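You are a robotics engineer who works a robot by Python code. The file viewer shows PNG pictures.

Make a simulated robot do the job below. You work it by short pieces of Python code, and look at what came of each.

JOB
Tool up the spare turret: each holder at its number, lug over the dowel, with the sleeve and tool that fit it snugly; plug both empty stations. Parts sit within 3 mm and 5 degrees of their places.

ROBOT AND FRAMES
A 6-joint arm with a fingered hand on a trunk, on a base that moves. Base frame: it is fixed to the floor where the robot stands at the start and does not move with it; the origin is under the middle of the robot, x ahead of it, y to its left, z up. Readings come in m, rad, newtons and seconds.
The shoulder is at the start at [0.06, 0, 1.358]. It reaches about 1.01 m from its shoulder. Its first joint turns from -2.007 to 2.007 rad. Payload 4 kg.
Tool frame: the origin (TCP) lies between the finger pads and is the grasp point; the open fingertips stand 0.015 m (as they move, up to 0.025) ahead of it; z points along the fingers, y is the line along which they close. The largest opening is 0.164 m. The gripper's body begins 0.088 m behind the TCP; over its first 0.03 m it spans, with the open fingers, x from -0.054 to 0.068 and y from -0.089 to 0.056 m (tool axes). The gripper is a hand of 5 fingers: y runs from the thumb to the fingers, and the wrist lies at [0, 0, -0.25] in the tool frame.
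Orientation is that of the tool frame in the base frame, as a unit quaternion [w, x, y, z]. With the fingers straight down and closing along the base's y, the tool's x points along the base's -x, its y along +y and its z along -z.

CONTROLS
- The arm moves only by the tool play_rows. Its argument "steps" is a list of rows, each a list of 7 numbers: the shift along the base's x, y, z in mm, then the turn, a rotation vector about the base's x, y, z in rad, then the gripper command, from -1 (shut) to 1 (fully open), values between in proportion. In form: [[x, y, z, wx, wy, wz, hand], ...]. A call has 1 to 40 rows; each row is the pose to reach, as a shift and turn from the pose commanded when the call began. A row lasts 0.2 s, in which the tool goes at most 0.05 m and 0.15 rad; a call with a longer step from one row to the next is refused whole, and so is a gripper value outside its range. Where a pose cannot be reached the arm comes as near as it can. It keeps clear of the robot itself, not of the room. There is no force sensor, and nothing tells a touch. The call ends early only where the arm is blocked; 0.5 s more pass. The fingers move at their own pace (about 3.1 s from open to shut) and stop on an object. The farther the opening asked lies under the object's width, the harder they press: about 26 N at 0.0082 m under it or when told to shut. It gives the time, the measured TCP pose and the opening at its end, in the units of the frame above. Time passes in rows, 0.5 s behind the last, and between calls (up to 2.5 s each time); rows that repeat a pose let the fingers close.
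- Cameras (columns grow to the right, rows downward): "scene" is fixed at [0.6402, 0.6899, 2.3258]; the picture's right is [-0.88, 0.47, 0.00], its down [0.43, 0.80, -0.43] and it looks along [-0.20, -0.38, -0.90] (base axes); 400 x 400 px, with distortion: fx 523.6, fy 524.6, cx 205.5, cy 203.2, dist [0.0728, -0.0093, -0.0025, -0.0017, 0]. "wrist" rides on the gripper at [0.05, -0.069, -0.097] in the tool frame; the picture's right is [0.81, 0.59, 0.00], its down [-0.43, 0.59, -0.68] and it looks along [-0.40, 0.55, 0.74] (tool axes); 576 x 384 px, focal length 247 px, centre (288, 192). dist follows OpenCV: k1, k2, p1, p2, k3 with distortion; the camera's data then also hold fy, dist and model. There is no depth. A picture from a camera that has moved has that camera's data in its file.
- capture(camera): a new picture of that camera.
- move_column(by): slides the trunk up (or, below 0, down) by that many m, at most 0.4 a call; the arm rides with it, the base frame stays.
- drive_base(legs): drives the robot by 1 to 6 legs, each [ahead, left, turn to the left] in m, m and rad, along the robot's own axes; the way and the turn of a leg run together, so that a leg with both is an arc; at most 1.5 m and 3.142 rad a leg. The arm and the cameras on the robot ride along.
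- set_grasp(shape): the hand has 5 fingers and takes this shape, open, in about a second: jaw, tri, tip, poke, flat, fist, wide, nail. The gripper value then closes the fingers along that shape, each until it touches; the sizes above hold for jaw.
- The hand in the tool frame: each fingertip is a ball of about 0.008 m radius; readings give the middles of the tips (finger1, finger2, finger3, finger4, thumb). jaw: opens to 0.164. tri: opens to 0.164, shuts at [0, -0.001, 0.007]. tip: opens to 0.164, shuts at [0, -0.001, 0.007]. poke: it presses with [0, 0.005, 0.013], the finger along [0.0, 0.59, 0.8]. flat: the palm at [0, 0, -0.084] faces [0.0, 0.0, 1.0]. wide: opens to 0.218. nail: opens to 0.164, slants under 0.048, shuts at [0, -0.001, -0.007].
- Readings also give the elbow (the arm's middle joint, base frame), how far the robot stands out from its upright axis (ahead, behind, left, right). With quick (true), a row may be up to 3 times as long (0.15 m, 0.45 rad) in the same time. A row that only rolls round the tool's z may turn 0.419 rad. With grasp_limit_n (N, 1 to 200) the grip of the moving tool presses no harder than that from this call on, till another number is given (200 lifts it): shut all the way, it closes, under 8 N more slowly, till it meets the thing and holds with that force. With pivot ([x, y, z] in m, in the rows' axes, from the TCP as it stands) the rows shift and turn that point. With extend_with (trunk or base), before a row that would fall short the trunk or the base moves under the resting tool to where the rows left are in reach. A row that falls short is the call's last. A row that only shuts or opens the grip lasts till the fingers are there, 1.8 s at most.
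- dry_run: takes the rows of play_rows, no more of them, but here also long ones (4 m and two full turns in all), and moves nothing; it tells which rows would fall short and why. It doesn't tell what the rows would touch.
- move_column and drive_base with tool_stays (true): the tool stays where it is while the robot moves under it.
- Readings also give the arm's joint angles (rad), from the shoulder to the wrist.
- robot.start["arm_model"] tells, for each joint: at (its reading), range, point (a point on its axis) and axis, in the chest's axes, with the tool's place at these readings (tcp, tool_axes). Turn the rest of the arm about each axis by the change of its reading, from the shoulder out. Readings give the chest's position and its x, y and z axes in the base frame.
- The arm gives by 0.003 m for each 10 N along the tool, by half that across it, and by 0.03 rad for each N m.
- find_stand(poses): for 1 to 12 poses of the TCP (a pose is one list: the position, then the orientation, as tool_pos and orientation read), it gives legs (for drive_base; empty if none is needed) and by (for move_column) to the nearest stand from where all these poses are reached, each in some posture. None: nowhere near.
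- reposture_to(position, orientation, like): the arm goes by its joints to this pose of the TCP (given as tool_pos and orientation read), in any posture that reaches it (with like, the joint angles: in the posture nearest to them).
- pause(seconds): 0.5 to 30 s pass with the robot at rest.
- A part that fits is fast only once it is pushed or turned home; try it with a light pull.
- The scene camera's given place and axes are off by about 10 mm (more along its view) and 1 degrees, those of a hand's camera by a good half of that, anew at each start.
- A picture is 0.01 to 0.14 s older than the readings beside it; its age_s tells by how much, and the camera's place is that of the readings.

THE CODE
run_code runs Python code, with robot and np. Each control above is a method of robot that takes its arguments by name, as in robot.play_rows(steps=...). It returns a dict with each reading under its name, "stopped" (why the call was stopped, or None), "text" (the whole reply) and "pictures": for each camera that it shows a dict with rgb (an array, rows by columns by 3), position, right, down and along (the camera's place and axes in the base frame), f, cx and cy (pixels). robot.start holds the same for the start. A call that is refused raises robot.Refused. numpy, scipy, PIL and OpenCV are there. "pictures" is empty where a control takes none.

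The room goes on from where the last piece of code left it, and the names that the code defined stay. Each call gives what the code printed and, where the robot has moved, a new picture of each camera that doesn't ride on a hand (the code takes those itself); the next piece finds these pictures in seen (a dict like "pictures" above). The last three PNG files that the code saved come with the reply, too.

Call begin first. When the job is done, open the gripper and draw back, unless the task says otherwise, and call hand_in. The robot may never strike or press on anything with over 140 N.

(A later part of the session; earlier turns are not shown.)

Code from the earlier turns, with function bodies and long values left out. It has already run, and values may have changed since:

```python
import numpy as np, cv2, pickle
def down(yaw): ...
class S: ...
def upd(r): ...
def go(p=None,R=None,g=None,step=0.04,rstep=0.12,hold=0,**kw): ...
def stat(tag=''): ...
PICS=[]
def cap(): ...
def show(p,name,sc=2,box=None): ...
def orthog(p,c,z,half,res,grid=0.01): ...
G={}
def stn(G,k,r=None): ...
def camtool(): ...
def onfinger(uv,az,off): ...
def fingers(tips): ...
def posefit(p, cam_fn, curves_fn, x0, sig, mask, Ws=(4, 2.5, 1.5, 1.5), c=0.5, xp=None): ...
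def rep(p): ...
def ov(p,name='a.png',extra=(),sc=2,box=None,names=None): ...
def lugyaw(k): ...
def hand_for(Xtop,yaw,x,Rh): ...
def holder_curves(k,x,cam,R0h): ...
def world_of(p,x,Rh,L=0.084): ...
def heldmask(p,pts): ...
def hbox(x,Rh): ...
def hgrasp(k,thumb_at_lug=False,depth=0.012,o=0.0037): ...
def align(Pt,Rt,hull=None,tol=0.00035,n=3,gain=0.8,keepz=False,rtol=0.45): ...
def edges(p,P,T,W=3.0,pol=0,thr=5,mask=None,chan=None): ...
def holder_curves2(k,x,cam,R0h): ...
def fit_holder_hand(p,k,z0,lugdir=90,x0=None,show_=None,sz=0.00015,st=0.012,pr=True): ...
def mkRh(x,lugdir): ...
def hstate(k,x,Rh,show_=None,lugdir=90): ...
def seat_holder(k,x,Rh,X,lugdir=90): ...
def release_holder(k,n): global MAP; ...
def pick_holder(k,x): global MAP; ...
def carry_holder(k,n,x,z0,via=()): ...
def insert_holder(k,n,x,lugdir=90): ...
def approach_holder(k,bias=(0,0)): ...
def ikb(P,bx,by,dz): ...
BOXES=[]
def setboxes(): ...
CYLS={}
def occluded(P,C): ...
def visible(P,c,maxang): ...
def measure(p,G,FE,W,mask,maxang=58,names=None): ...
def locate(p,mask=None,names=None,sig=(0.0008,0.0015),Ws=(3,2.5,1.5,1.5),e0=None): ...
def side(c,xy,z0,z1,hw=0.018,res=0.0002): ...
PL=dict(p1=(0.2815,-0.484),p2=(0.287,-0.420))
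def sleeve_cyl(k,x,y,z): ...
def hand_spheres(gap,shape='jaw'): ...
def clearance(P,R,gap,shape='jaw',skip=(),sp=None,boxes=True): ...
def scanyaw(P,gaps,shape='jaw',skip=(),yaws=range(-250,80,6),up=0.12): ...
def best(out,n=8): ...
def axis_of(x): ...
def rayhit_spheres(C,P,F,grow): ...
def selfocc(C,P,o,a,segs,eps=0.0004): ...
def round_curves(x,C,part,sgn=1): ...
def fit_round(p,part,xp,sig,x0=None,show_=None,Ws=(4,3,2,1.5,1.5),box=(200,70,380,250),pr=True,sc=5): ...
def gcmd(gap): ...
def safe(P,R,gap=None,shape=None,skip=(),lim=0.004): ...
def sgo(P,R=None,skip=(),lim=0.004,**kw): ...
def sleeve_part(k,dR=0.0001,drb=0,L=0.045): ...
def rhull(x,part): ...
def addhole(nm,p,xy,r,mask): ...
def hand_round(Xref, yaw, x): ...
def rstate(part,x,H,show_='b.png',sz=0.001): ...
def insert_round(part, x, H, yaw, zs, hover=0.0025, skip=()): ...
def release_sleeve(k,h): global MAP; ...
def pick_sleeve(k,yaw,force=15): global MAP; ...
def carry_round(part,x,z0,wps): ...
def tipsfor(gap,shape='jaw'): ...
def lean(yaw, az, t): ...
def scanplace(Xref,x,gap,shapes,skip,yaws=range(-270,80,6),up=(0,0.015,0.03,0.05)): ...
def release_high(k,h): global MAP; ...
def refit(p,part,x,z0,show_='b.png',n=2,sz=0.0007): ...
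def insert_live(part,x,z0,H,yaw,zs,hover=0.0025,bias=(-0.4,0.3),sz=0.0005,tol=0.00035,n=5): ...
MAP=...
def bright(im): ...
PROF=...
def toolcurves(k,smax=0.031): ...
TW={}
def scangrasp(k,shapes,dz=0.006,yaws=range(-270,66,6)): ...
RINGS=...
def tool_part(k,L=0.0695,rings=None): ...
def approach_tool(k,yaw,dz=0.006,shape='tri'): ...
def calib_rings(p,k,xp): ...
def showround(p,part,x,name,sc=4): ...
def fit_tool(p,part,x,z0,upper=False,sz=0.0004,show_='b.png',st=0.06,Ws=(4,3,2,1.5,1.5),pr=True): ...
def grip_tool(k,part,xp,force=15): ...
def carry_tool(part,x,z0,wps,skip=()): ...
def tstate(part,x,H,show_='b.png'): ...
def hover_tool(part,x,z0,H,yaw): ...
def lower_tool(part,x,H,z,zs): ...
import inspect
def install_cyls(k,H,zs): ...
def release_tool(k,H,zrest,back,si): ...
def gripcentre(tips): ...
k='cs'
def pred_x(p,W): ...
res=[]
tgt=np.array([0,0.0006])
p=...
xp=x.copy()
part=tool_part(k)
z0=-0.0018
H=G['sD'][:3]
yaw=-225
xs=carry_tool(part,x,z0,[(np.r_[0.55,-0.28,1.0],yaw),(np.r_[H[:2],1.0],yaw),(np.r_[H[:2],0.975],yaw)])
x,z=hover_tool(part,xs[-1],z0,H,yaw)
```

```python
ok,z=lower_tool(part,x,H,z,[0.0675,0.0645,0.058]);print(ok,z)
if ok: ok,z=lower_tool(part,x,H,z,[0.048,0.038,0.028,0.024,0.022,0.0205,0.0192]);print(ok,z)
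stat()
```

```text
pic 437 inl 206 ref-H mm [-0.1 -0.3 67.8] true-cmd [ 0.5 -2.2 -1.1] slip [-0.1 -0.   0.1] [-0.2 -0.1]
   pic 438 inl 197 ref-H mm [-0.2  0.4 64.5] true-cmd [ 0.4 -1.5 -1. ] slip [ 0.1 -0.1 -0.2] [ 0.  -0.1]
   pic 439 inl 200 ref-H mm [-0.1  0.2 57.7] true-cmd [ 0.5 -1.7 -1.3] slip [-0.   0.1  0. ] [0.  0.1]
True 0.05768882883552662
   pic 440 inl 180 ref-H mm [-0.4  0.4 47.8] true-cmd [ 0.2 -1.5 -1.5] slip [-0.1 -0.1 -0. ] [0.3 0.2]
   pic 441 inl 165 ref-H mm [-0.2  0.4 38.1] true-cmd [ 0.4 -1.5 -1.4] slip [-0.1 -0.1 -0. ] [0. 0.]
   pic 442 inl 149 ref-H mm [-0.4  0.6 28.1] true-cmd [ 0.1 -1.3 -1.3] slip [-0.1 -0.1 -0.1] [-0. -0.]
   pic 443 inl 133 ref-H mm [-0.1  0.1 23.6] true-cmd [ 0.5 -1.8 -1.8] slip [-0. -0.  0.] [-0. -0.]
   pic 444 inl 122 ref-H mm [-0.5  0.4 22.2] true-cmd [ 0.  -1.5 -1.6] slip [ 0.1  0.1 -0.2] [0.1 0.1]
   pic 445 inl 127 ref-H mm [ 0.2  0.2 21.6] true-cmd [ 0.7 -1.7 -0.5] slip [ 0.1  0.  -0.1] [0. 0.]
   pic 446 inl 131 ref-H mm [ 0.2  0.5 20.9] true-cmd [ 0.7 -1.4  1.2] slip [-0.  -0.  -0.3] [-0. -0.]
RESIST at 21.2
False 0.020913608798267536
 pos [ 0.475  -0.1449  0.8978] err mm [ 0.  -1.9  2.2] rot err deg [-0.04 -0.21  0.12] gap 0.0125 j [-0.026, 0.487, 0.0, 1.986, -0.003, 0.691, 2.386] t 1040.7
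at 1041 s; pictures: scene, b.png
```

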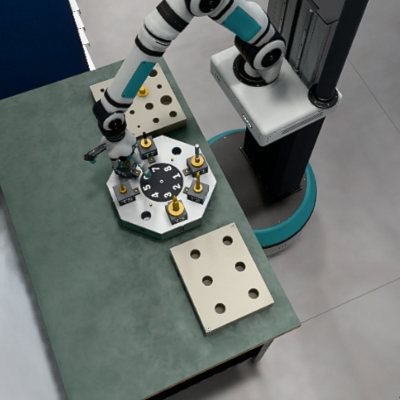

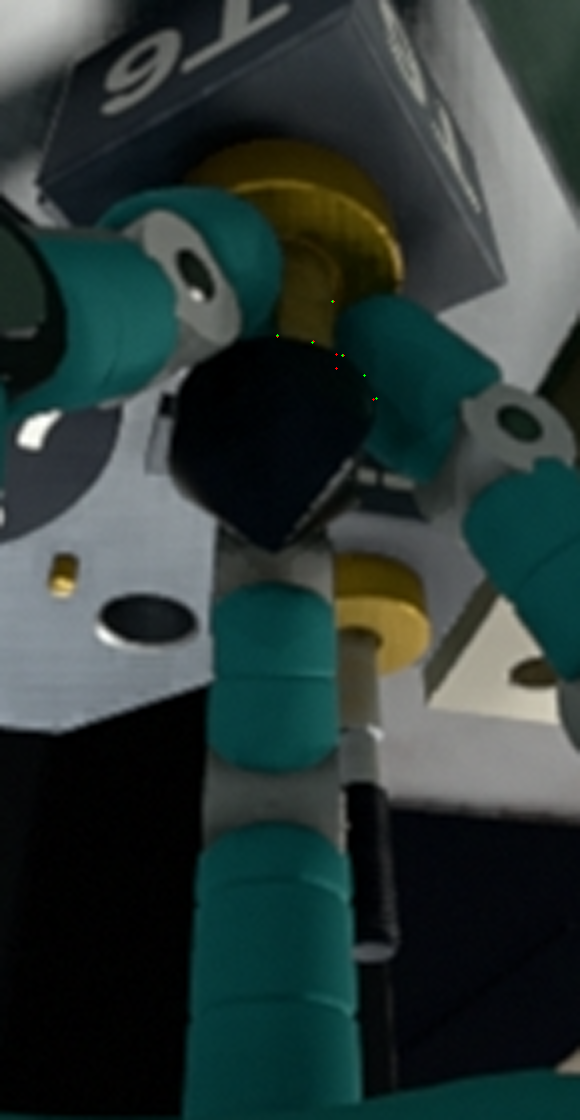

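```python
PROF['cs']=[(0.0127,-0.024,-0.005),(0.0079,0,0.0695)]
p=release_tool('cs',H,0.0213,0.0022,'siD')
sgo([S.cp[0],S.cp[1],1.04])
print(PL, G['p1'] if 'p1' in G else None, stn(G,4), stn(G,8))
for n in (4,8):
    Hs=np.r_[stn(G,n)[:2],0.8235+0.025]
    for shp,gap in ((('jaw',),0.034),(('tri','tri2'),0.034)):
        o=scanplace(Hs,np.array([0,0,0.0,0,0]),gap,shp,(),yaws=range(-270,80,6),up=(0,0.015,0.03,0.05,0.07,0.09,0.11,0.13))
        print(n,shp,[(a,b,c) for a,b,c in o if b>6])
```

```text
pos [ 0.4746 -0.1447  0.8981] err mm [-0.4 -1.7  0.3] rot err deg [-0.14 -0.16  0.12] gap 0.0131 j [-0.026, 0.483, 0.0, 1.988, -0.002, 0.693, 2.384] t 1041.6
 pos [ 0.4735 -0.1442  0.8976] err mm [-1.5 -1.2 -0.2] rot err deg [-0.14 -0.16  0.12] gap 0.0386 j [-0.026, 0.485, 0.0, 1.988, -0.003, 0.691, 2.384] t 1044.4
 pos [ 0.4741 -0.1428  0.9678] err mm [-0.9  0.2 -0.2] rot err deg [-0.1  -0.06  0.12] gap 0.0386 j [-0.028, 0.351, 0.0, 1.97, -0.002, 0.841, 2.386] t 1046.9
pic 448 n 342/282 med 0.24 e [ 0.9 -0.6 -1.  -2.1  1.4 -0.6] sd [0.1 0.1 0.1 0.3 0.5 0.3] | true-cmd [-0.3 -0.8 -1.3] [-0.19 -0.03  0.1 ]
{'p1': (np.float64(0.2820157830327712), np.float64(-0.4839746386218885)), 'p2': (np.float64(0.28693740514453947), np.float64(-0.4199660732785763))} [ 0.282  -0.484   0.792   0.0212] [0.4893 0.0305 0.8232] [ 0.2991 -0.1311  0.8232]
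4 ('jaw',) [(-234, 7.1, 'dowel4'), (-228, 8.3, 'tur'), (-162, 7.1, 'dowel4'), (-156, 8.3, 'tur'), (-12, 8.3, 'tur'), (54, 7.1, 'dowel4'), (60, 8.3, 'tur')]
4 ('tri', 'tri2') [(-234, 7.1, 'dowel4'), (-228, 8.3, 'tur'), (-150, 7.6, 'T5'), (-126, 7.2, 'T5'), (-120, 6.7, 'sC'), (-114, 6.9, 'sC'), (-108, 7.1, 'T3'), (-6, 8.3, 'tur'), (0, 7.0, 'T5'), (6, 6.6, 'T5'), (12, 7.6, 'T5'), (18, 8.3, 'tur'), (24, 7.5, 'sC'), (30, 6.3, 'T3'), (48, 6.5, 'T3'), (54, 7.6, 'cen')]
8 ('jaw',) [(-192, 8.3, 'tur'), (-54, 7.1, 'dowel8'), (-48, 8.3, 'tur'), (18, 7.1, 'dowel8'), (24, 8.3, 'tur')]
8 ('tri', 'tri2') [(-186, 8.3, 'tur'), (-180, 7.0, 'T1'), (-174, 6.7, 'T1'), (-168, 7.7, 'T1'), (-162, 8.3, 'tur'), (-156, 8.0, 'T7'), (-150, 6.3, 'T7'), (-54, 7.1, 'dowel8'), (-48, 8.3, 'tur'), (30, 7.7, 'T1'), (54, 7.2, 'T1'), (60, 8.3, 'tur'), (66, 8.2, 'T7'), (72, 7.0, 'T7'), (78, 6.7, 'T7')]
at 1048 s; pictures: scene, a.png
```

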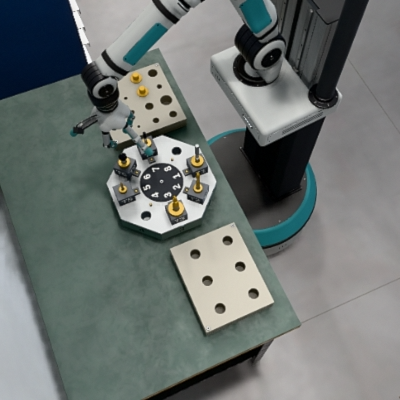

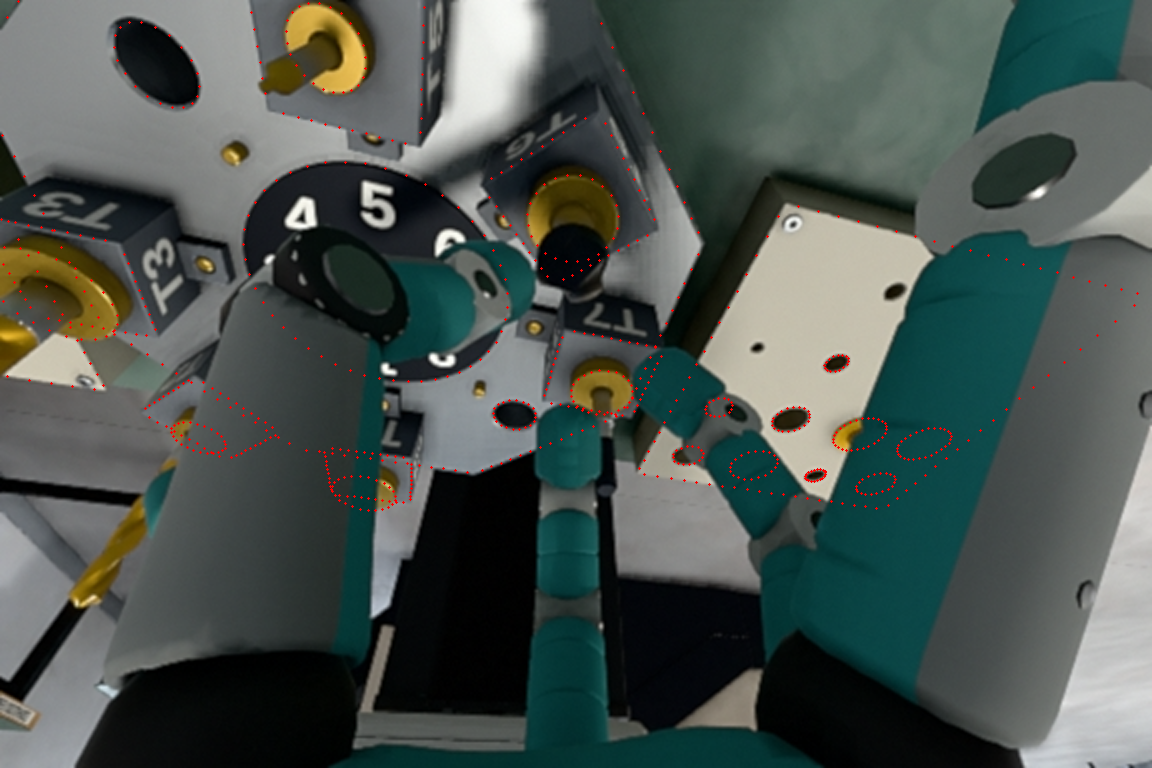

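```python
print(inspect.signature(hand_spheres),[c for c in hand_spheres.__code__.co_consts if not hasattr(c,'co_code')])
s=hand_spheres(0.021,'jaw');print(s.shape);print(np.round(s[:40]*1000))
def clr2(P,R,sp):
    X=R.apply(sp[:,:3])+P;out={}
    for kk,cs in CYLS.items():
        if kk.startswith('dowel'): continue
        for (cx,cy,r,za,zb) in cs:
            a=np.hypot(X[:,0]-cx,X[:,1]-cy)-r;b=np.maximum(za-X[:,2],X[:,2]-zb)
            d=np.hypot(np.maximum(a,0),np.maximum(b,0))+np.minimum(np.maximum(a,b),0)-sp[:,3]
            out[kk]=min(out.get(kk,9),d.min())
    for j,(cx,cy,th,hx,hy,za,zb) in enumerate(BOXES[:6]):
        c,sn=np.cos(th),np.sin(th);dx=X[:,0]-cx;dy=X[:,1]-cy
        q=np.c_[np.abs(c*dx+sn*dy)-hx,np.abs(-sn*dx+c*dy)-hy,np.maximum(za-X[:,2],X[:,2]-zb)]
        out['H%d'%j]=(np.linalg.norm(np.maximum(q,0),axis=1)+np.minimum(q.max(1),0)-sp[:,3]).min()
    kk=min(out,key=out.get);return out[kk],kk
sp=np.vstack([hand_spheres(0.018,'jaw'),hand_spheres(0.030,'jaw')])
for n in (4,8):
    o=[]
    for yy in range(-270,90,2):
        c=min(clr2(np.r_[stn(G,n)[:2],0.8232+0.025+u],down(yy),sp) for u in np.arange(0,0.15,0.008));o.append((yy,round(c[0]*1000,1),c[1]))
    print(n,[t for t in o if t[1]>8])
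```

```text
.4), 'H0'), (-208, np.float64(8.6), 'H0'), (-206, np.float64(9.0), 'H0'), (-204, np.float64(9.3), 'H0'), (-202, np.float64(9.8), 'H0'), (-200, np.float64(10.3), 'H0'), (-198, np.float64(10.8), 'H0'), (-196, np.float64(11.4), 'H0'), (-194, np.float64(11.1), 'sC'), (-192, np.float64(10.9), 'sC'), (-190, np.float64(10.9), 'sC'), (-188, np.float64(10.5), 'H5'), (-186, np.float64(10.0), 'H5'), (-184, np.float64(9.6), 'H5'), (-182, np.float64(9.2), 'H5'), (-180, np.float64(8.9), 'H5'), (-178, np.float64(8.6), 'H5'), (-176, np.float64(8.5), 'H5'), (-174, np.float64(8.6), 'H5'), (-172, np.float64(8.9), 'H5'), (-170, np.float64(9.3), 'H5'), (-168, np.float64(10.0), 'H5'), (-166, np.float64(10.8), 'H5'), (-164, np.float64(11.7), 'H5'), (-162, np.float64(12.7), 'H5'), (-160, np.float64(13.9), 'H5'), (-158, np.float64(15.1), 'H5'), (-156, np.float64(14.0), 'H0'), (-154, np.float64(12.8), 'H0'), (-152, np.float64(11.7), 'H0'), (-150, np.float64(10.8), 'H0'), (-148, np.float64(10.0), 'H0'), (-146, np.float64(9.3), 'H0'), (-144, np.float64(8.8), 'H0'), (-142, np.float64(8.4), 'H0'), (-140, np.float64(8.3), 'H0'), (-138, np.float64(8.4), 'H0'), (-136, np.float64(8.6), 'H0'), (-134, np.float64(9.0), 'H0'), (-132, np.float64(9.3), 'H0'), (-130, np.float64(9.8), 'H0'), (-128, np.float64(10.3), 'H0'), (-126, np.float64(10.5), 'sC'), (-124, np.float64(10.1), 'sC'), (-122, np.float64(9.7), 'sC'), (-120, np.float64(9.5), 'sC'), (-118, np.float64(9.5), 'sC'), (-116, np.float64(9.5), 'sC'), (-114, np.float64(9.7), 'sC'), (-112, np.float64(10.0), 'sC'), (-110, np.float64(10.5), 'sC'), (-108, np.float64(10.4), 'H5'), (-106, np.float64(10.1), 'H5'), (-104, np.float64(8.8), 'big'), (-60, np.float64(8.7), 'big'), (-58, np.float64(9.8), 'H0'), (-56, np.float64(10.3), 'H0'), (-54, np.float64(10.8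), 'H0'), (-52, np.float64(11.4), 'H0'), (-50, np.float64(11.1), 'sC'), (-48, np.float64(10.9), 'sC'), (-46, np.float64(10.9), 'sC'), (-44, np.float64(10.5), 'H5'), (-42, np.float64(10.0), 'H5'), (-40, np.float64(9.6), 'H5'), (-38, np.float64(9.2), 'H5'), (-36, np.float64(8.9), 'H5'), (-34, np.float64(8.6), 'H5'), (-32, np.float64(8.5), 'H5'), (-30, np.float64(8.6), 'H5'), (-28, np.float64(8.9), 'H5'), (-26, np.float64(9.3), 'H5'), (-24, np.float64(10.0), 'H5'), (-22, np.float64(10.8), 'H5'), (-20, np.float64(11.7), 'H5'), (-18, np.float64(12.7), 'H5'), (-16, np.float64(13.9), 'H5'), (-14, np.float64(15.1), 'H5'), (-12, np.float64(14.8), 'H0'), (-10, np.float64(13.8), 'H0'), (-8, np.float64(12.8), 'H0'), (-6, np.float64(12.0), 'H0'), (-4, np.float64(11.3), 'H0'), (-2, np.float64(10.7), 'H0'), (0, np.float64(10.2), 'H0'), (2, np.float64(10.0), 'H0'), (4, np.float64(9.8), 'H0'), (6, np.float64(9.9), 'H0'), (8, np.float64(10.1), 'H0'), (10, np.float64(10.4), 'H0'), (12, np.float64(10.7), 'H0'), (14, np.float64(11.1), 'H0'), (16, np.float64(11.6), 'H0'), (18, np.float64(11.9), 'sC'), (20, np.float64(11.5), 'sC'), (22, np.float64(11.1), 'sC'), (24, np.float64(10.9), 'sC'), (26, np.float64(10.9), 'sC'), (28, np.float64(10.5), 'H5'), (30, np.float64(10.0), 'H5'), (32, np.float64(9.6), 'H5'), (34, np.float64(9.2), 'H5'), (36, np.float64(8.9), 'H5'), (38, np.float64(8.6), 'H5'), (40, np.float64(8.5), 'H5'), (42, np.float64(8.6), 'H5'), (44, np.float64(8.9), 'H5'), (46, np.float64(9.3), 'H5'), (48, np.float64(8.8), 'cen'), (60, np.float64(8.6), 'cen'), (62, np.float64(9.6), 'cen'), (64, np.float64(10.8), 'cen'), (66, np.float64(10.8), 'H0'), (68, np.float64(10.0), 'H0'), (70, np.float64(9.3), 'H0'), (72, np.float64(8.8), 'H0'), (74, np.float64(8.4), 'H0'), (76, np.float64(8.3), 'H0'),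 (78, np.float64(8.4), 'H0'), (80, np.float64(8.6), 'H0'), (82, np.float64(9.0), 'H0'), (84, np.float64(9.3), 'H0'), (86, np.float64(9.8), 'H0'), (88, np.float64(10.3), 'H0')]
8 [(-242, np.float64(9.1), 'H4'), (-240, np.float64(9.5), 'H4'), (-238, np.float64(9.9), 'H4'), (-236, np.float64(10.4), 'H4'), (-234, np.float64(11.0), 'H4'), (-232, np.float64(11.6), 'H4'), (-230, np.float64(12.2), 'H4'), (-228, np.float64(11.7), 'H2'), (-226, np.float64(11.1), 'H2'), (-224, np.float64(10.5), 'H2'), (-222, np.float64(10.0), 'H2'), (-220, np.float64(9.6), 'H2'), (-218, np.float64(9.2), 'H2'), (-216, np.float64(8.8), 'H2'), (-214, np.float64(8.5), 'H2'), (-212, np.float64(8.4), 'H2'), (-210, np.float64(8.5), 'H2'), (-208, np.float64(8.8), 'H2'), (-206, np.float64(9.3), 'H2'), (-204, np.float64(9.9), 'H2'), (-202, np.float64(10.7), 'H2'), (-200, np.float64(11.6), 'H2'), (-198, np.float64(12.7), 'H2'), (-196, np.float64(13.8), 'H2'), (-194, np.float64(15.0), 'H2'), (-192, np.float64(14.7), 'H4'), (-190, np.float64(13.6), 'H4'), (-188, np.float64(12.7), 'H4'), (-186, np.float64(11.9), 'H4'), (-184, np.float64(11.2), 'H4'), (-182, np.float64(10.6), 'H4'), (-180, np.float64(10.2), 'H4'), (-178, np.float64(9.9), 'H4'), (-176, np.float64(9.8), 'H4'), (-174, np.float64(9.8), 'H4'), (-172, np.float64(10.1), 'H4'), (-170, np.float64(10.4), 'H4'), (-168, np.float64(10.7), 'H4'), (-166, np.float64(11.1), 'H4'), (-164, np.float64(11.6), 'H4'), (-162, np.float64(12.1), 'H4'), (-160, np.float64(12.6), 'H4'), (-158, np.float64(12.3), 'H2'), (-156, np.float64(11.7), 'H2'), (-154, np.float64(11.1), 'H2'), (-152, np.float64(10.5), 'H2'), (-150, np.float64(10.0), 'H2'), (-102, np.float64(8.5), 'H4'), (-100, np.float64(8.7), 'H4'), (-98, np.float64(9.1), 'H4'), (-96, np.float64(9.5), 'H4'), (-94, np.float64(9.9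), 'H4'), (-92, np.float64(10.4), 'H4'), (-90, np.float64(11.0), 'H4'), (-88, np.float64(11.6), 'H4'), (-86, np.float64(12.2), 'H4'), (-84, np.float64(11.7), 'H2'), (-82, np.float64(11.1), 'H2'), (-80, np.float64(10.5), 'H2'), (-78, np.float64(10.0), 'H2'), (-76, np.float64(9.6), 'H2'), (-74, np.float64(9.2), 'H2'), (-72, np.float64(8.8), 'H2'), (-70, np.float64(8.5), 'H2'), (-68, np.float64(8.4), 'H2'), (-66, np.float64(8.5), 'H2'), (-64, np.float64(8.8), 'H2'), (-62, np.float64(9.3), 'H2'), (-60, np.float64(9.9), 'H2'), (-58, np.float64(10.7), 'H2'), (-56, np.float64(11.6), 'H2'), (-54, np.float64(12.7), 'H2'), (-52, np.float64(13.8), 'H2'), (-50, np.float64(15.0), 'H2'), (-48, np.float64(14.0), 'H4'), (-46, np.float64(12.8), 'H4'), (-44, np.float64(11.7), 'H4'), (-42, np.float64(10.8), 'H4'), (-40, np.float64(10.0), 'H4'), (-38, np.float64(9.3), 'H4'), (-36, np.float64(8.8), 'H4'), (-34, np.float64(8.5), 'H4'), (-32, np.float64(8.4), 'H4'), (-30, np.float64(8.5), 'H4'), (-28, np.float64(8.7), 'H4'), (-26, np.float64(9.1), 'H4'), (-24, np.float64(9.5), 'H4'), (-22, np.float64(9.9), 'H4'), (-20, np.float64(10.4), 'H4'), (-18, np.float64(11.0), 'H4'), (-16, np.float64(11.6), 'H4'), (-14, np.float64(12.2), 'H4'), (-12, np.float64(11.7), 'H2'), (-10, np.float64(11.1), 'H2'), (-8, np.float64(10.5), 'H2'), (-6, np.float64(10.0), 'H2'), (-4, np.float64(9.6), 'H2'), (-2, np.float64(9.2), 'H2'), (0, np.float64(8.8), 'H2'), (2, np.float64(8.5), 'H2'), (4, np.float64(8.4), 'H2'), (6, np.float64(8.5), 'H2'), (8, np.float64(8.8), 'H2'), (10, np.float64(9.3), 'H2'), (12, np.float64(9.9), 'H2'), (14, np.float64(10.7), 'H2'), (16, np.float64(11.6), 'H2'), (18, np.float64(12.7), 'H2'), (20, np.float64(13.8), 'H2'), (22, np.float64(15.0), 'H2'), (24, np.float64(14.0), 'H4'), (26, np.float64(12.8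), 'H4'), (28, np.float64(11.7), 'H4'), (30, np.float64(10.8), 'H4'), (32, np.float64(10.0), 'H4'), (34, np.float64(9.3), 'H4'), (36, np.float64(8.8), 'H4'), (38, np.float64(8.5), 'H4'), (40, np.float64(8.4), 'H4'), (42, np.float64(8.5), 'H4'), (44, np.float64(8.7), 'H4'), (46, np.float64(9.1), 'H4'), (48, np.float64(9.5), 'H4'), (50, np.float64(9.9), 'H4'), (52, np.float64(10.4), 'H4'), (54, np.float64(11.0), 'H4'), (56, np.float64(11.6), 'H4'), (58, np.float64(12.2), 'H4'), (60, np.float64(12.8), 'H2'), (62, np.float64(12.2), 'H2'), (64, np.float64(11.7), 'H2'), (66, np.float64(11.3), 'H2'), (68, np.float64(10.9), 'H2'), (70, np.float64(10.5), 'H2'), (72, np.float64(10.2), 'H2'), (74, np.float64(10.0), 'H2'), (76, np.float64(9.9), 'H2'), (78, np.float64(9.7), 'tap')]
at 1048 s; pictures: none, as the robot has not moved
```

```python
sgo([0.47,-0.33,1.04],down(-158))
r=robot.drive_base(legs=[[-0.13,0.03,0]]);print(r['stopped']);upd(r);S.cp=S.pos.copy();S.cR=S.R
r=robot.set_grasp(shape='jaw');upd(r);S.g=1;print(r['text'])
go(g=gcmd(0.040),hold=1)
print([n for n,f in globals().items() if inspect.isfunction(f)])
def plug_part(Ls=0.03,Rk=0.0105,Rf=0.0207,hk=0.021,hf=0.003,Rs=0.0147):
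    L=hk+hf+Ls
    up=[('c',Rk-0.0003,0.0003,95,265,20,1.,0),('c',Rk-0.0005,0.0003,-70,70,12,0.2,0),('l',Rk,0.003,hk-0.002,8,0.7),
        ('c',Rf,hk+hf-0.0002,-80,80,26,1.,0),('c',Rf,hk+0.0002,100,260,26,1.,0)]
    return dict(L=L,segs=[(Rk,0,hk),(Rf,hk,hk+hf),(Rs,hk+hf,L)],curves=up+[('l',Rs,hk+hf+0.004,L-0.003,10,1.),('c',Rs,L-0.001,-65,65,16,1.,0)],nup=len(up),box=(200,70,380,250))
for kk in ('p1','p2'):
    own=CYLS.pop(kk);print(kk,[(yy,round(clearance(np.r_[PL[kk],0.8145],down(yy),0.036)[0]*1000,1),clearance(np.r_[PL[kk],0.8145],down(yy),0.036)[1]) for yy in range(-200,0,15)]);CYLS[kk]=own
```

```text
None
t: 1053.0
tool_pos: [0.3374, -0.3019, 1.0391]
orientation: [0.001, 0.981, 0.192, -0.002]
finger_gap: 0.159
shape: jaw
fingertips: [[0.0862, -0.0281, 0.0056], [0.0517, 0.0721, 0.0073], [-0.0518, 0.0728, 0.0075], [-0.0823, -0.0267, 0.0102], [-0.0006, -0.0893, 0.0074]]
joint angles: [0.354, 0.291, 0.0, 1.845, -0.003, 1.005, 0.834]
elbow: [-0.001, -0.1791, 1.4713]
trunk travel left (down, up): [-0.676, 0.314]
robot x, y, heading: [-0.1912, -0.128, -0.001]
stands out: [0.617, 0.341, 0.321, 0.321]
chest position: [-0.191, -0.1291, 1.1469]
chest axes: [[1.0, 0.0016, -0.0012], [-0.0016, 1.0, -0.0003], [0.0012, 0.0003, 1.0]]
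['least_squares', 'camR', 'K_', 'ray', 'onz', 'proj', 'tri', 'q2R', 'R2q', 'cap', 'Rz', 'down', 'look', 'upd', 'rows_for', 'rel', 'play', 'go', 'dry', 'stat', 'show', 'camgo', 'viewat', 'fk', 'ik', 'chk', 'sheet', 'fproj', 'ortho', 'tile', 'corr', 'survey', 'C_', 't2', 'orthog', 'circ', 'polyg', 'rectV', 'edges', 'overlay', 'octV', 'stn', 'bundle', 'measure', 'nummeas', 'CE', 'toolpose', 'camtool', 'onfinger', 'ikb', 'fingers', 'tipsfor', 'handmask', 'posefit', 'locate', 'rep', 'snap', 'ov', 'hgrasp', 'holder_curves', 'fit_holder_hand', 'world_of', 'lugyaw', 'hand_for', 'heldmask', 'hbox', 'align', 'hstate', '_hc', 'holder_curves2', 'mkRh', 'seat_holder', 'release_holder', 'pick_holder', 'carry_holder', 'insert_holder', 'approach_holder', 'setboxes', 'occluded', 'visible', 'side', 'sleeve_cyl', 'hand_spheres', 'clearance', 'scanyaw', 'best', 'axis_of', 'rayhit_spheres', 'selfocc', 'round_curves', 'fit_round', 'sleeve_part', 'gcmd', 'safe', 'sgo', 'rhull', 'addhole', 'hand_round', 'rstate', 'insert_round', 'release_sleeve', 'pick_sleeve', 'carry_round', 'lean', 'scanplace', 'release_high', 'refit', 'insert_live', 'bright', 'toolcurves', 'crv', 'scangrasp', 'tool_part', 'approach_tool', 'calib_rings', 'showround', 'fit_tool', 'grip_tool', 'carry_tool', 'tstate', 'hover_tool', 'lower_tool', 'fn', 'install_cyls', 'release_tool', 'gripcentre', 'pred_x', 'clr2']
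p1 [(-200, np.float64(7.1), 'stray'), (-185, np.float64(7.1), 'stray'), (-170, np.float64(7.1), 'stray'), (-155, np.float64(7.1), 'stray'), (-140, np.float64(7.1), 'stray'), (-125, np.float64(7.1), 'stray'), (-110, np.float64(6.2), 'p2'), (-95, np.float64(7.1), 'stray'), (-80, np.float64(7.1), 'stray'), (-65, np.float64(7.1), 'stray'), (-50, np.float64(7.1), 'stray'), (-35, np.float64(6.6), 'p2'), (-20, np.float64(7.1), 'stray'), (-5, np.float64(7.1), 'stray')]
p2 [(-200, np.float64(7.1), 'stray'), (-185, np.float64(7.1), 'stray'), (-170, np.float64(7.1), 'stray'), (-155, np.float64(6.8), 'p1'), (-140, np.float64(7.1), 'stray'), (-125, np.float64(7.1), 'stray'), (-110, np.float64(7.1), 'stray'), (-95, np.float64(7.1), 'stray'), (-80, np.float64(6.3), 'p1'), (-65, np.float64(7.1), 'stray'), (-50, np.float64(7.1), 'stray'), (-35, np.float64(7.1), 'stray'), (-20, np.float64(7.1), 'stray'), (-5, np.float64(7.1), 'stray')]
at 1056 s; pictures: scene
```

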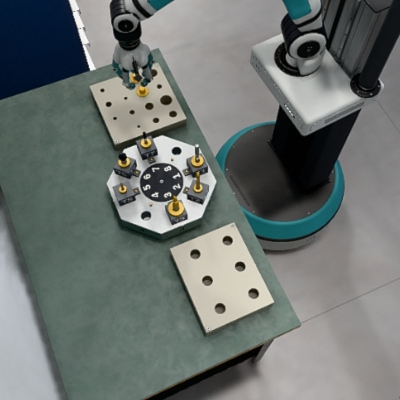

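```python
k='p2';part=plug_part();W=np.r_[PL[k],0.7904+0.024]
pl=[]
for j,yy in enumerate((-70,-140)):
    sgo([W[0],W[1],0.93],down(yy));sgo([W[0],W[1],0.845],hold=1)
    p=cap();locate(p);rep(p);xp=pred_x(p,W);pl.append(p)
    pt=dict(part,curves=part['curves'][:part['nup']])
    x=fit_round(p,pt,xp,[0.002,0.002,0.0005,0.003,0.003],show_='bc'[j]+'.png',box=(220,60,360,210),sc=6,Ws=(3,2,1.5,1.5))
    print(np.round(p['tp']+p['tR'].apply(x[:3]),4))
ov(p)
```

```text
pic 449 n 106/82 med 0.24 e [-0.3 -0.1  0.3 -1.1  1.8 -0.5] sd [0.1 0.1 0.1 0.7 0.7 0.5] | true-cmd [-3.1 -0.4 -1. ] [ 0.33  0.19 -0.32]
  in hand ref [-2.29  4.25 30.73] tilt [-0.37  0.15] tip [-2.63  4.39 84.73] n 49 35 med 0.43 sd [0.14 0.18 0.34] [0.16 0.16]
[ 0.2885 -0.4209  0.8133]
pic 450 n 94/77 med 0.23 e [-0.5 -1.  -0.7  0.2  0.4  1.8] sd [0.2 0.2 0.1 1.  0.7 0.6] | true-cmd [-2.5  0.1 -0.7] [ 0.34  0.13 -0.16]
  in hand ref [ 1.2   2.58 30.41] tilt [-0.14  0.4 ] tip [ 1.06  2.96 84.41] n 51 26 med 0.56 sd [0.16 0.18 0.34] [0.16 0.17]
[ 0.287  -0.4209  0.8139]
at 1064 s; pictures: scene, b.png, c.png, a.png
```

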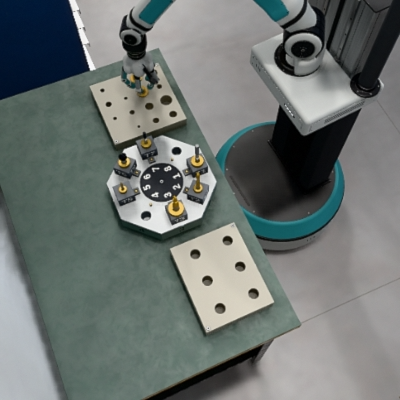

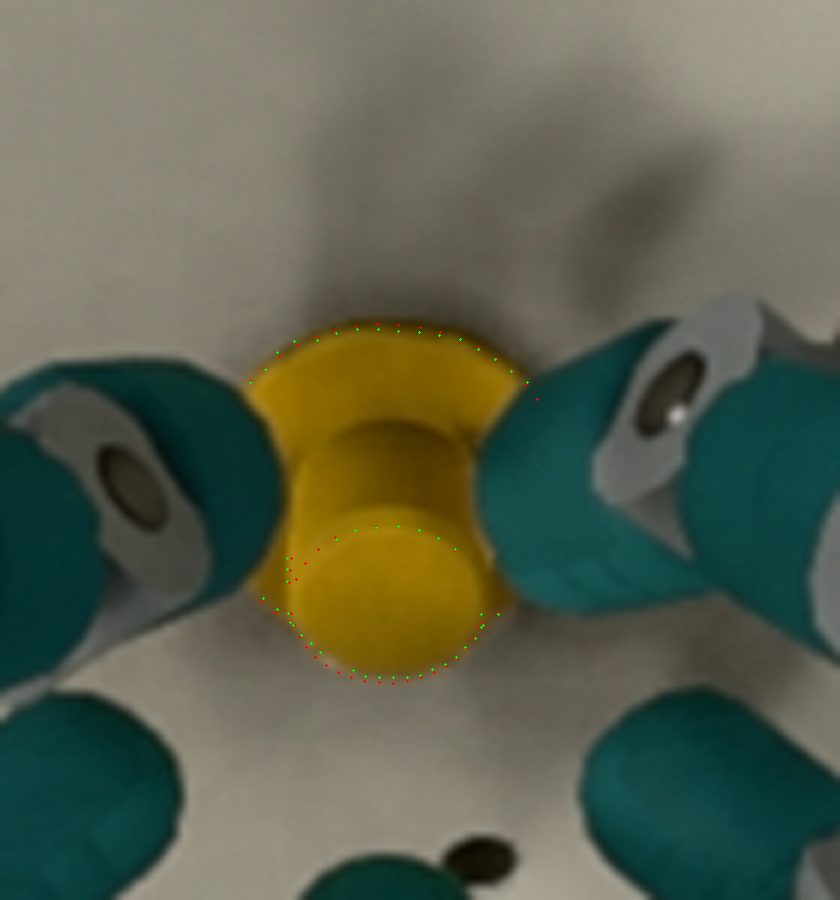

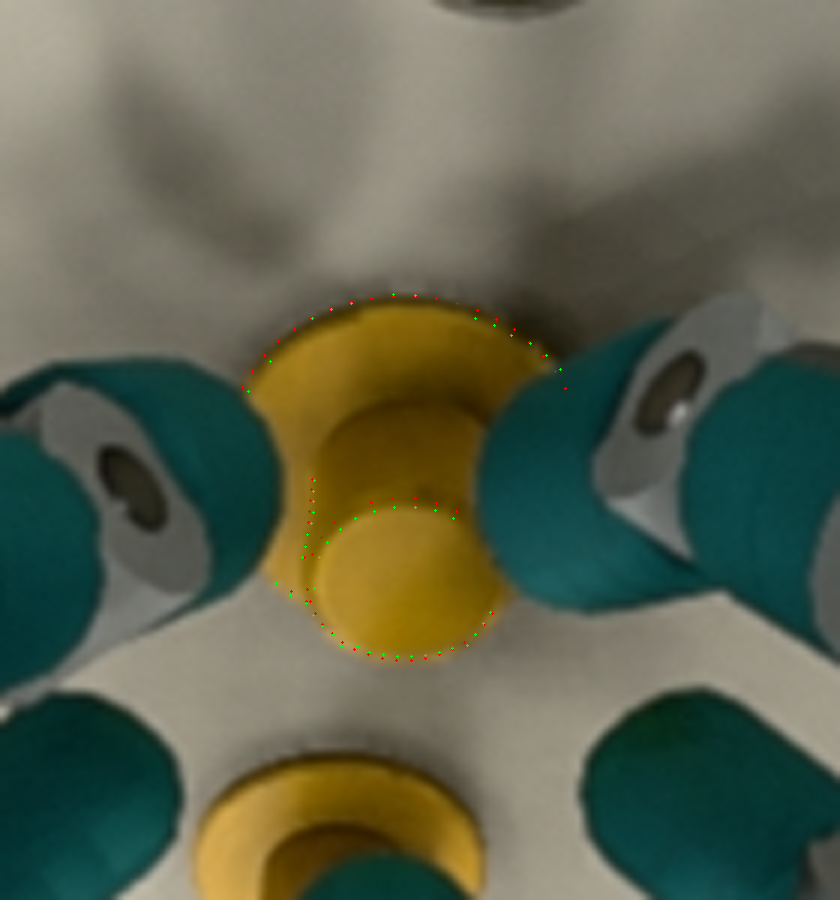

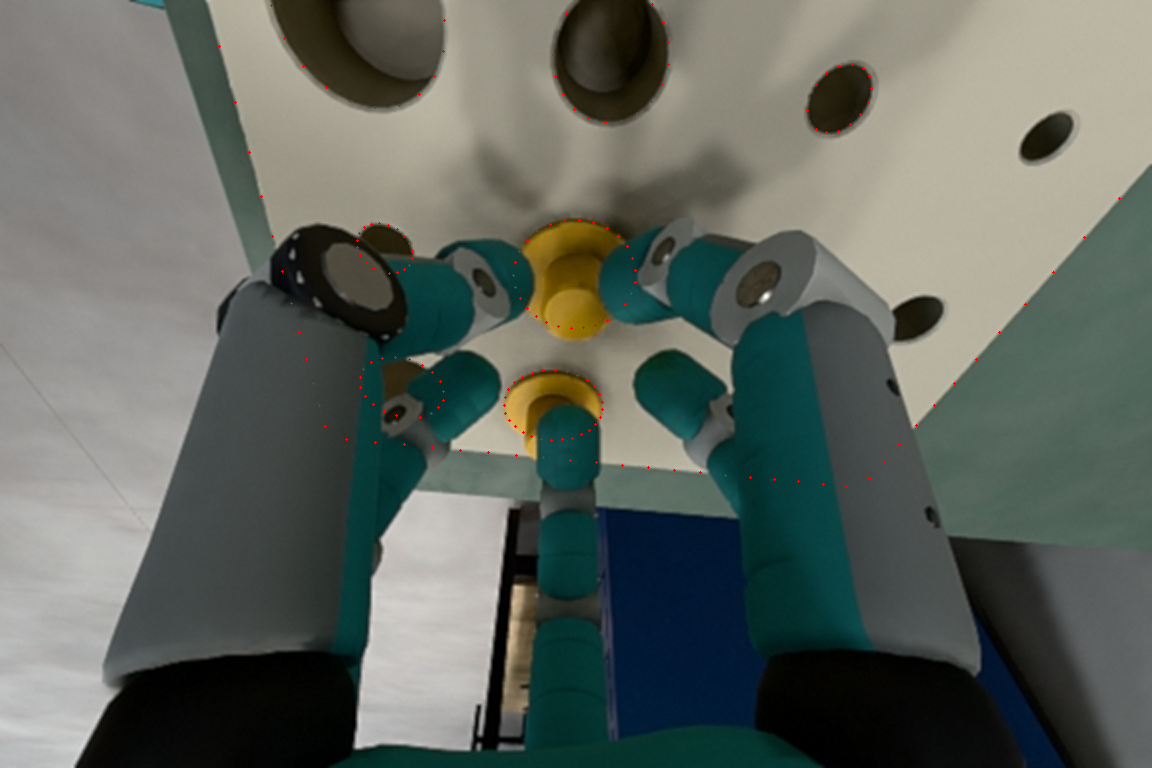

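```python
part=plug_part(Rk=0.0101,Rf=0.0209,hk=0.0205)
W=np.r_[0.2875,-0.4205,0.8139]
P=W+[0,0,-0.001];R=down(-140)
p=align(P+[0,0,0.022],R,n=2,tol=0.0006)
sgo(S.cp+[0,0,P[2]-p['tp'][2]],skip=(k,),step=0.005,hold=1,lim=0.002)
if k in MAP: MAP.remove(k)
p=align(P,R,n=2,tol=0.0006);xp=pred_x(p,W)
pt=dict(part,curves=part['curves'][:part['nup']])
x=fit_round(p,pt,xp,[0.001,0.001,0.0005,0.003,0.003],show_='b.png',box=(220,110,360,260),sc=6,Ws=(2,1.5,1.5));stat()
```

```text
pic 451 inl 76 off mm [-3.05  0.68  9.44] deg [ 0.34  0.13 -0.16]
Traceback (most recent call last):
  File "code130", line 4, in <module>
    p=align(P+[0,0,0.022],R,n=2,tol=0.0006)
  File "code33", line 12, in align
    assert np.linalg.norm(d)<0.006
           ^^^^^^^^^^^^^^^^^^^^^^^
AssertionError
at 1064 s; pictures: none, as the robot has not moved
```

```python
sgo(S.cp+(P+[0,0,0.022]-PICS[-1]['tp']),step=0.005,hold=1)
p=align(P+[0,0,0.022],R,n=2,tol=0.0006)
sgo(S.cp+[0,0,P[2]-p['tp'][2]],skip=(k,),step=0.005,hold=1,lim=0.002)
if k in MAP: MAP.remove(k)
p=align(P,R,n=2,tol=0.0006);xp=pred_x(p,W)
pt=dict(part,curves=part['curves'][:part['nup']])
x=fit_round(p,pt,xp,[0.001,0.001,0.0005,0.003,0.003],show_='b.png',box=(220,110,360,260),sc=6,Ws=(2,1.5,1.5));stat()
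```

```text
pic 452 inl 58 off mm [ 0.13 -0.53 -1.17] deg [ 0.3   0.09 -0.06]
  pic 453 inl 54 off mm [-0.17 -0.5   0.32] deg [ 0.31  0.19 -0.07]
  in hand ref [-0.6   1.17 -0.26] tilt [-0.16  0.29] tip [-0.75  1.44 53.24] n 59 43 med 0.36 sd [0.16 0.2  0.26] [0.15 0.16]
 pos [ 0.2865 -0.4204  0.8144] err mm [-3.5  0.2 -0.3] rot err deg [ 0.18  0.19 -0.23] gap 0.04 j [0.611, 0.724, 0.0, 1.854, 0.005, 0.565, 0.262] t 1066.4
at 1066 s; pictures: scene, b.png
```

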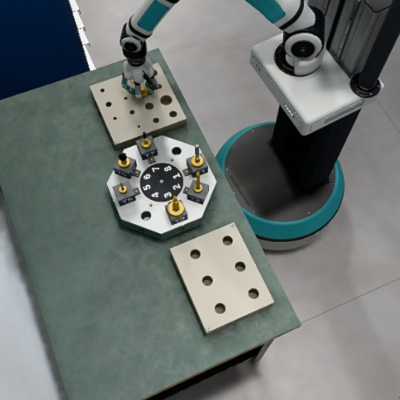

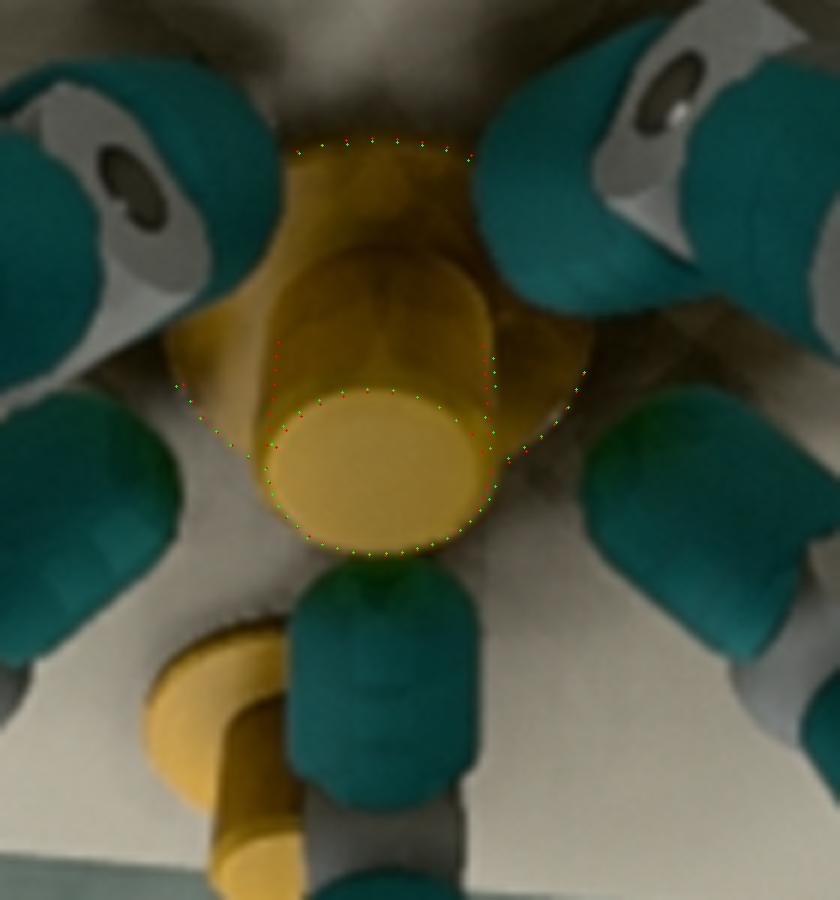

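```python
def plug_part(Ls=0.03,Rk=0.011,Rf=0.021,hk=0.020,hf=0.003,Rs=0.0147):
    L=hk+hf+Ls
    up=[('c',Rk-0.0014,-0.0001,-180,170,36,1.,0),('l',Rk,0.003,hk-0.002,8,0.5),
        ('c',Rf,hk+hf-0.0002,-80,80,26,1.,0),('c',Rf,hk+0.0002,100,260,26,1.,0)]
    return dict(L=L,segs=[(Rk-0.0016,0.0002,0.0014),(Rk,0.0014,hk),(Rf,hk,hk+hf),(Rs,hk+hf,L)],curves=up+[('l',Rs,hk+hf+0.004,L-0.003,10,1.),('c',Rs,L-0.001,-65,65,16,1.,0)],nup=len(up),box=(210,90,370,250))
part=plug_part();pt=dict(part,curves=part['curves'][:part['nup']])
xp=fit_round(p,pt,xp,[0.001,0.001,0.0005,0.003,0.003],show_='a.png',box=(220,110,360,260),sc=5,Ws=(2,1.5,1.5))
CYLS.pop(k)
go(g=-1,hold=2,grasp_limit_n=15);stat();print(S.r['fingertips'])
p=cap();x=fit_round(p,pt,xp,[0.001,0.001,0.001,0.01,0.01],show_='b.png',box=part['box'],sc=5,Ws=(2,1.5,1.5))
go(S.cp+[0,0,0.01],step=0.003);go(S.cp+[0,0,0.065],step=0.008,hold=1);stat()
p=cap();x=fit_round(p,pt,x,[0.001,0.001,0.001,0.02,0.02],show_=None,box=part['box'],sc=5,Ws=(2,1.5,1.5));showround(p,part,x,'c.png',sc=5)
```

```text
in hand ref [-0.45  0.39 -0.57] tilt [0.  0.4] tip [-0.44  0.75 52.43] n 67 50 med 0.23 sd [0.17 0.2  0.29] [0.15 0.15]
 pos [ 0.2868 -0.4214  0.8146] err mm [-3.2 -0.8 -0.1] rot err deg [ 0.35  0.37 -0.23] gap 0.0162 j [0.611, 0.723, 0.0, 1.854, 0.005, 0.569, 0.262] t 1069.0
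[[0.0147, -0.0041, 0.0058], [0.0092, 0.0133, 0.0064], [-0.0084, 0.013, 0.006], [-0.0149, -0.0051, 0.0056], [0.0004, -0.0162, 0.0067]]
  in hand ref [ 0.4   0.74 -2.15] tilt [0.06 0.33] tip [ 0.45  1.04 50.85] n 41 40 med 0.15 sd [0.15 0.22 0.3 ] [0.42 0.42]
 pos [ 0.2871 -0.4219  0.8893] err mm [-2.9 -1.3 -0.4] rot err deg [ 0.19 -0.18 -0.23] gap 0.0162 j [0.611, 0.564, 0.0, 1.88, 0.005, 0.696, 0.262] t 1072.2
  in hand ref [ 0.47  0.39 -2.55] tilt [-0.11  0.61] tip [ 0.37  0.95 50.45] n 32 28 med 0.15 sd [0.21 0.32 0.41] [0.69 0.58]
at 1072 s; pictures: scene, a.png, b.png, c.png
```

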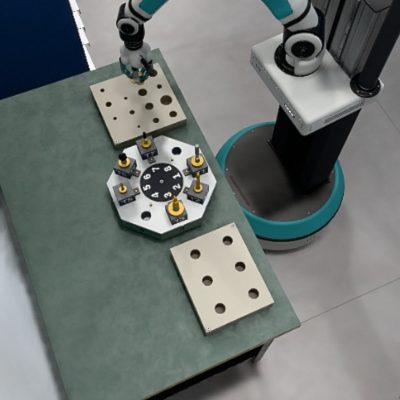

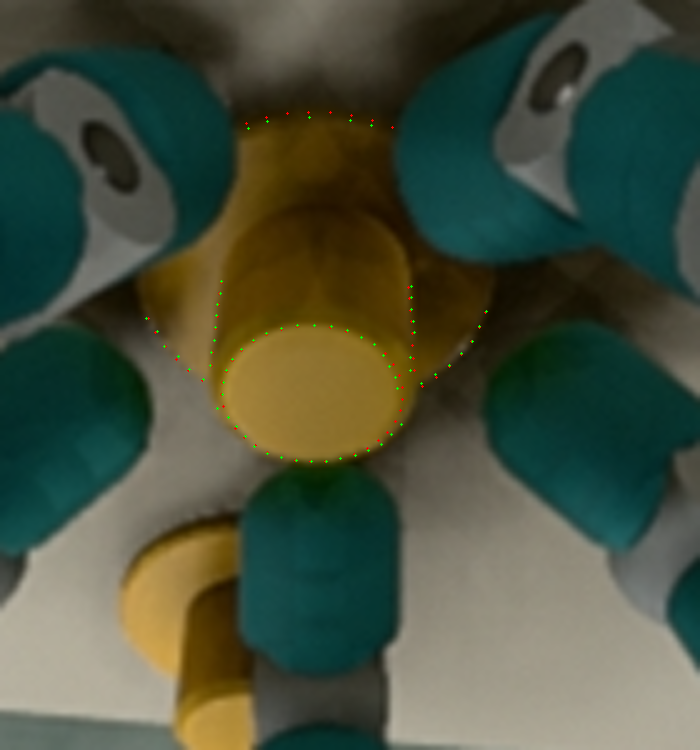

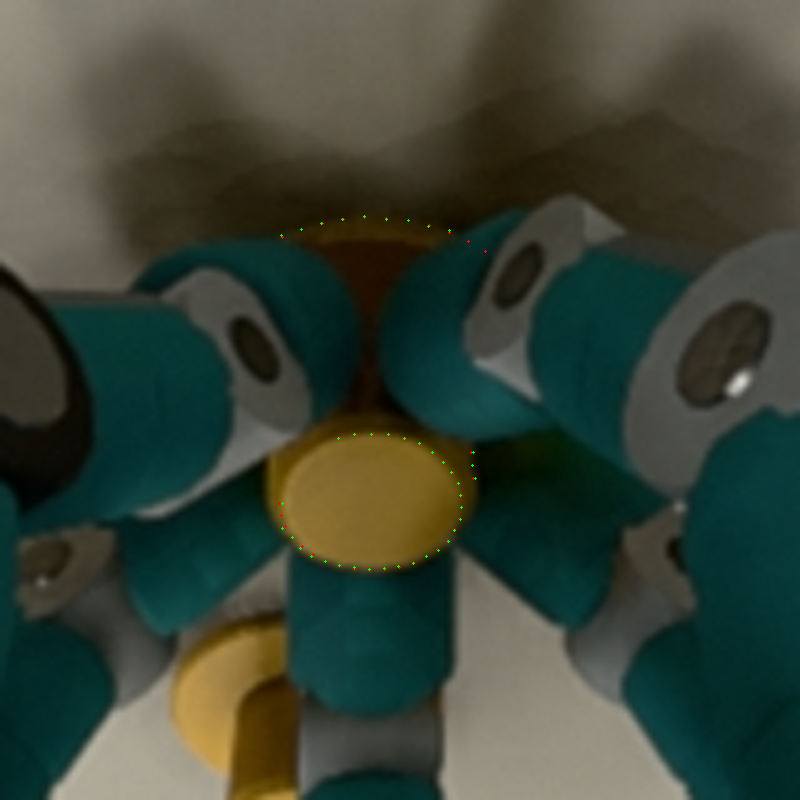

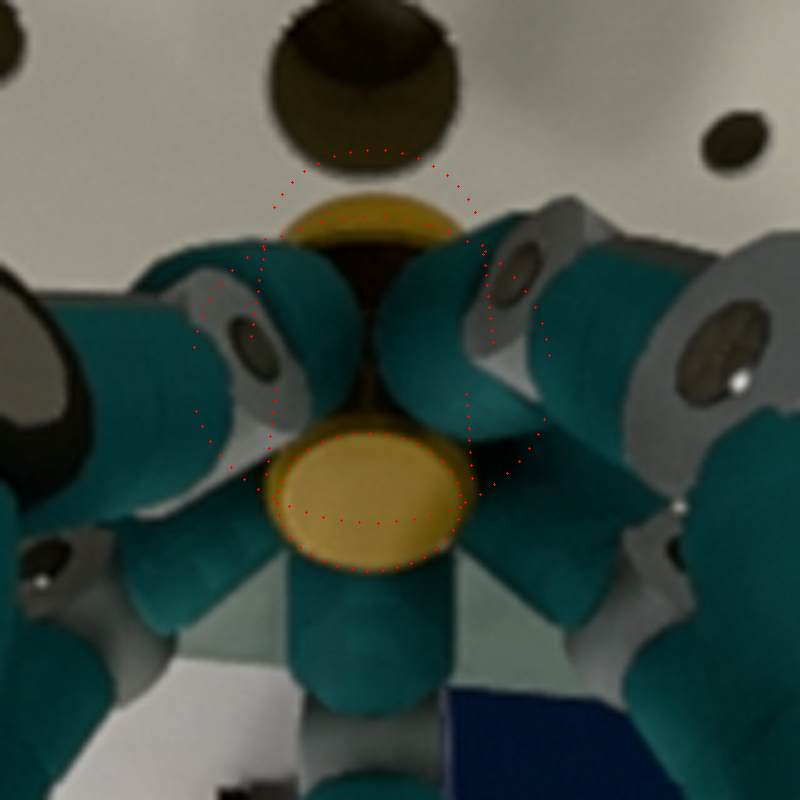

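```python
ct=camtool();ct['rgb']=p['rgb'];F=fingers(p['tips'])
def cur(v,c):
    P_,T_,_,_=round_curves(x,ct['position'],dict(curves=[('c',0.0147,v[0],-42,42,15,1.,0)]))[0];return [(P_,T_,0,~rayhit_spheres(ct['position'],P_,F,0.0005),None,1.)]
v,info=posefit(p,lambda v:ct,cur,[0.040],[0.004],None,Ws=(4,3,2,1.5));print(v,info['n'],info['inl'],info['med'])
Ls=v[0]+0.001-0.023;part=plug_part(Ls=Ls);part['curves'][-1]=('c',0.0147,part['L']-0.001,-45,45,15,1.,0);print('Ls',Ls)
locate(p,heldmask(p,rhull(x,part)));rep(p)
show(orthog(p['cam'],W[:2],0.7904,0.025,0.0001),'a.png',1)
x=fit_round(p,part,x,[0.001,0.001,0.0007,0.02,0.02],show_='b.png',box=part['box'],sc=5,Ws=(2,1.5,1.5))
print(G['b4'],G['b8'])
```

```text
[0.0404] 15 15 0.16926294869745737
Ls 0.018392441114407257
pic 455 n 78/67 med 0.21 e [-0.8 -0.8  0.1 -0.5  0.9  0.4] sd [0.2 0.2 0.1 1.2 0.9 0.7] | true-cmd [-2.2 -0.5 -0.4] [ 0.06 -0.16 -0.18]
  in hand ref [ 0.56  0.23 -2.74] tilt [0.15 0.96] tip [ 0.67  0.92 38.64] n 47 44 med 0.11 sd [0.15 0.24 0.31] [0.23 0.27]
Traceback (most recent call last):
  File "code133", line 9, in <module>
    print(G['b4'],G['b8'])
          ~^^^^^^
KeyError: 'b4'
at 1072 s; pictures: a.png, b.png
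```

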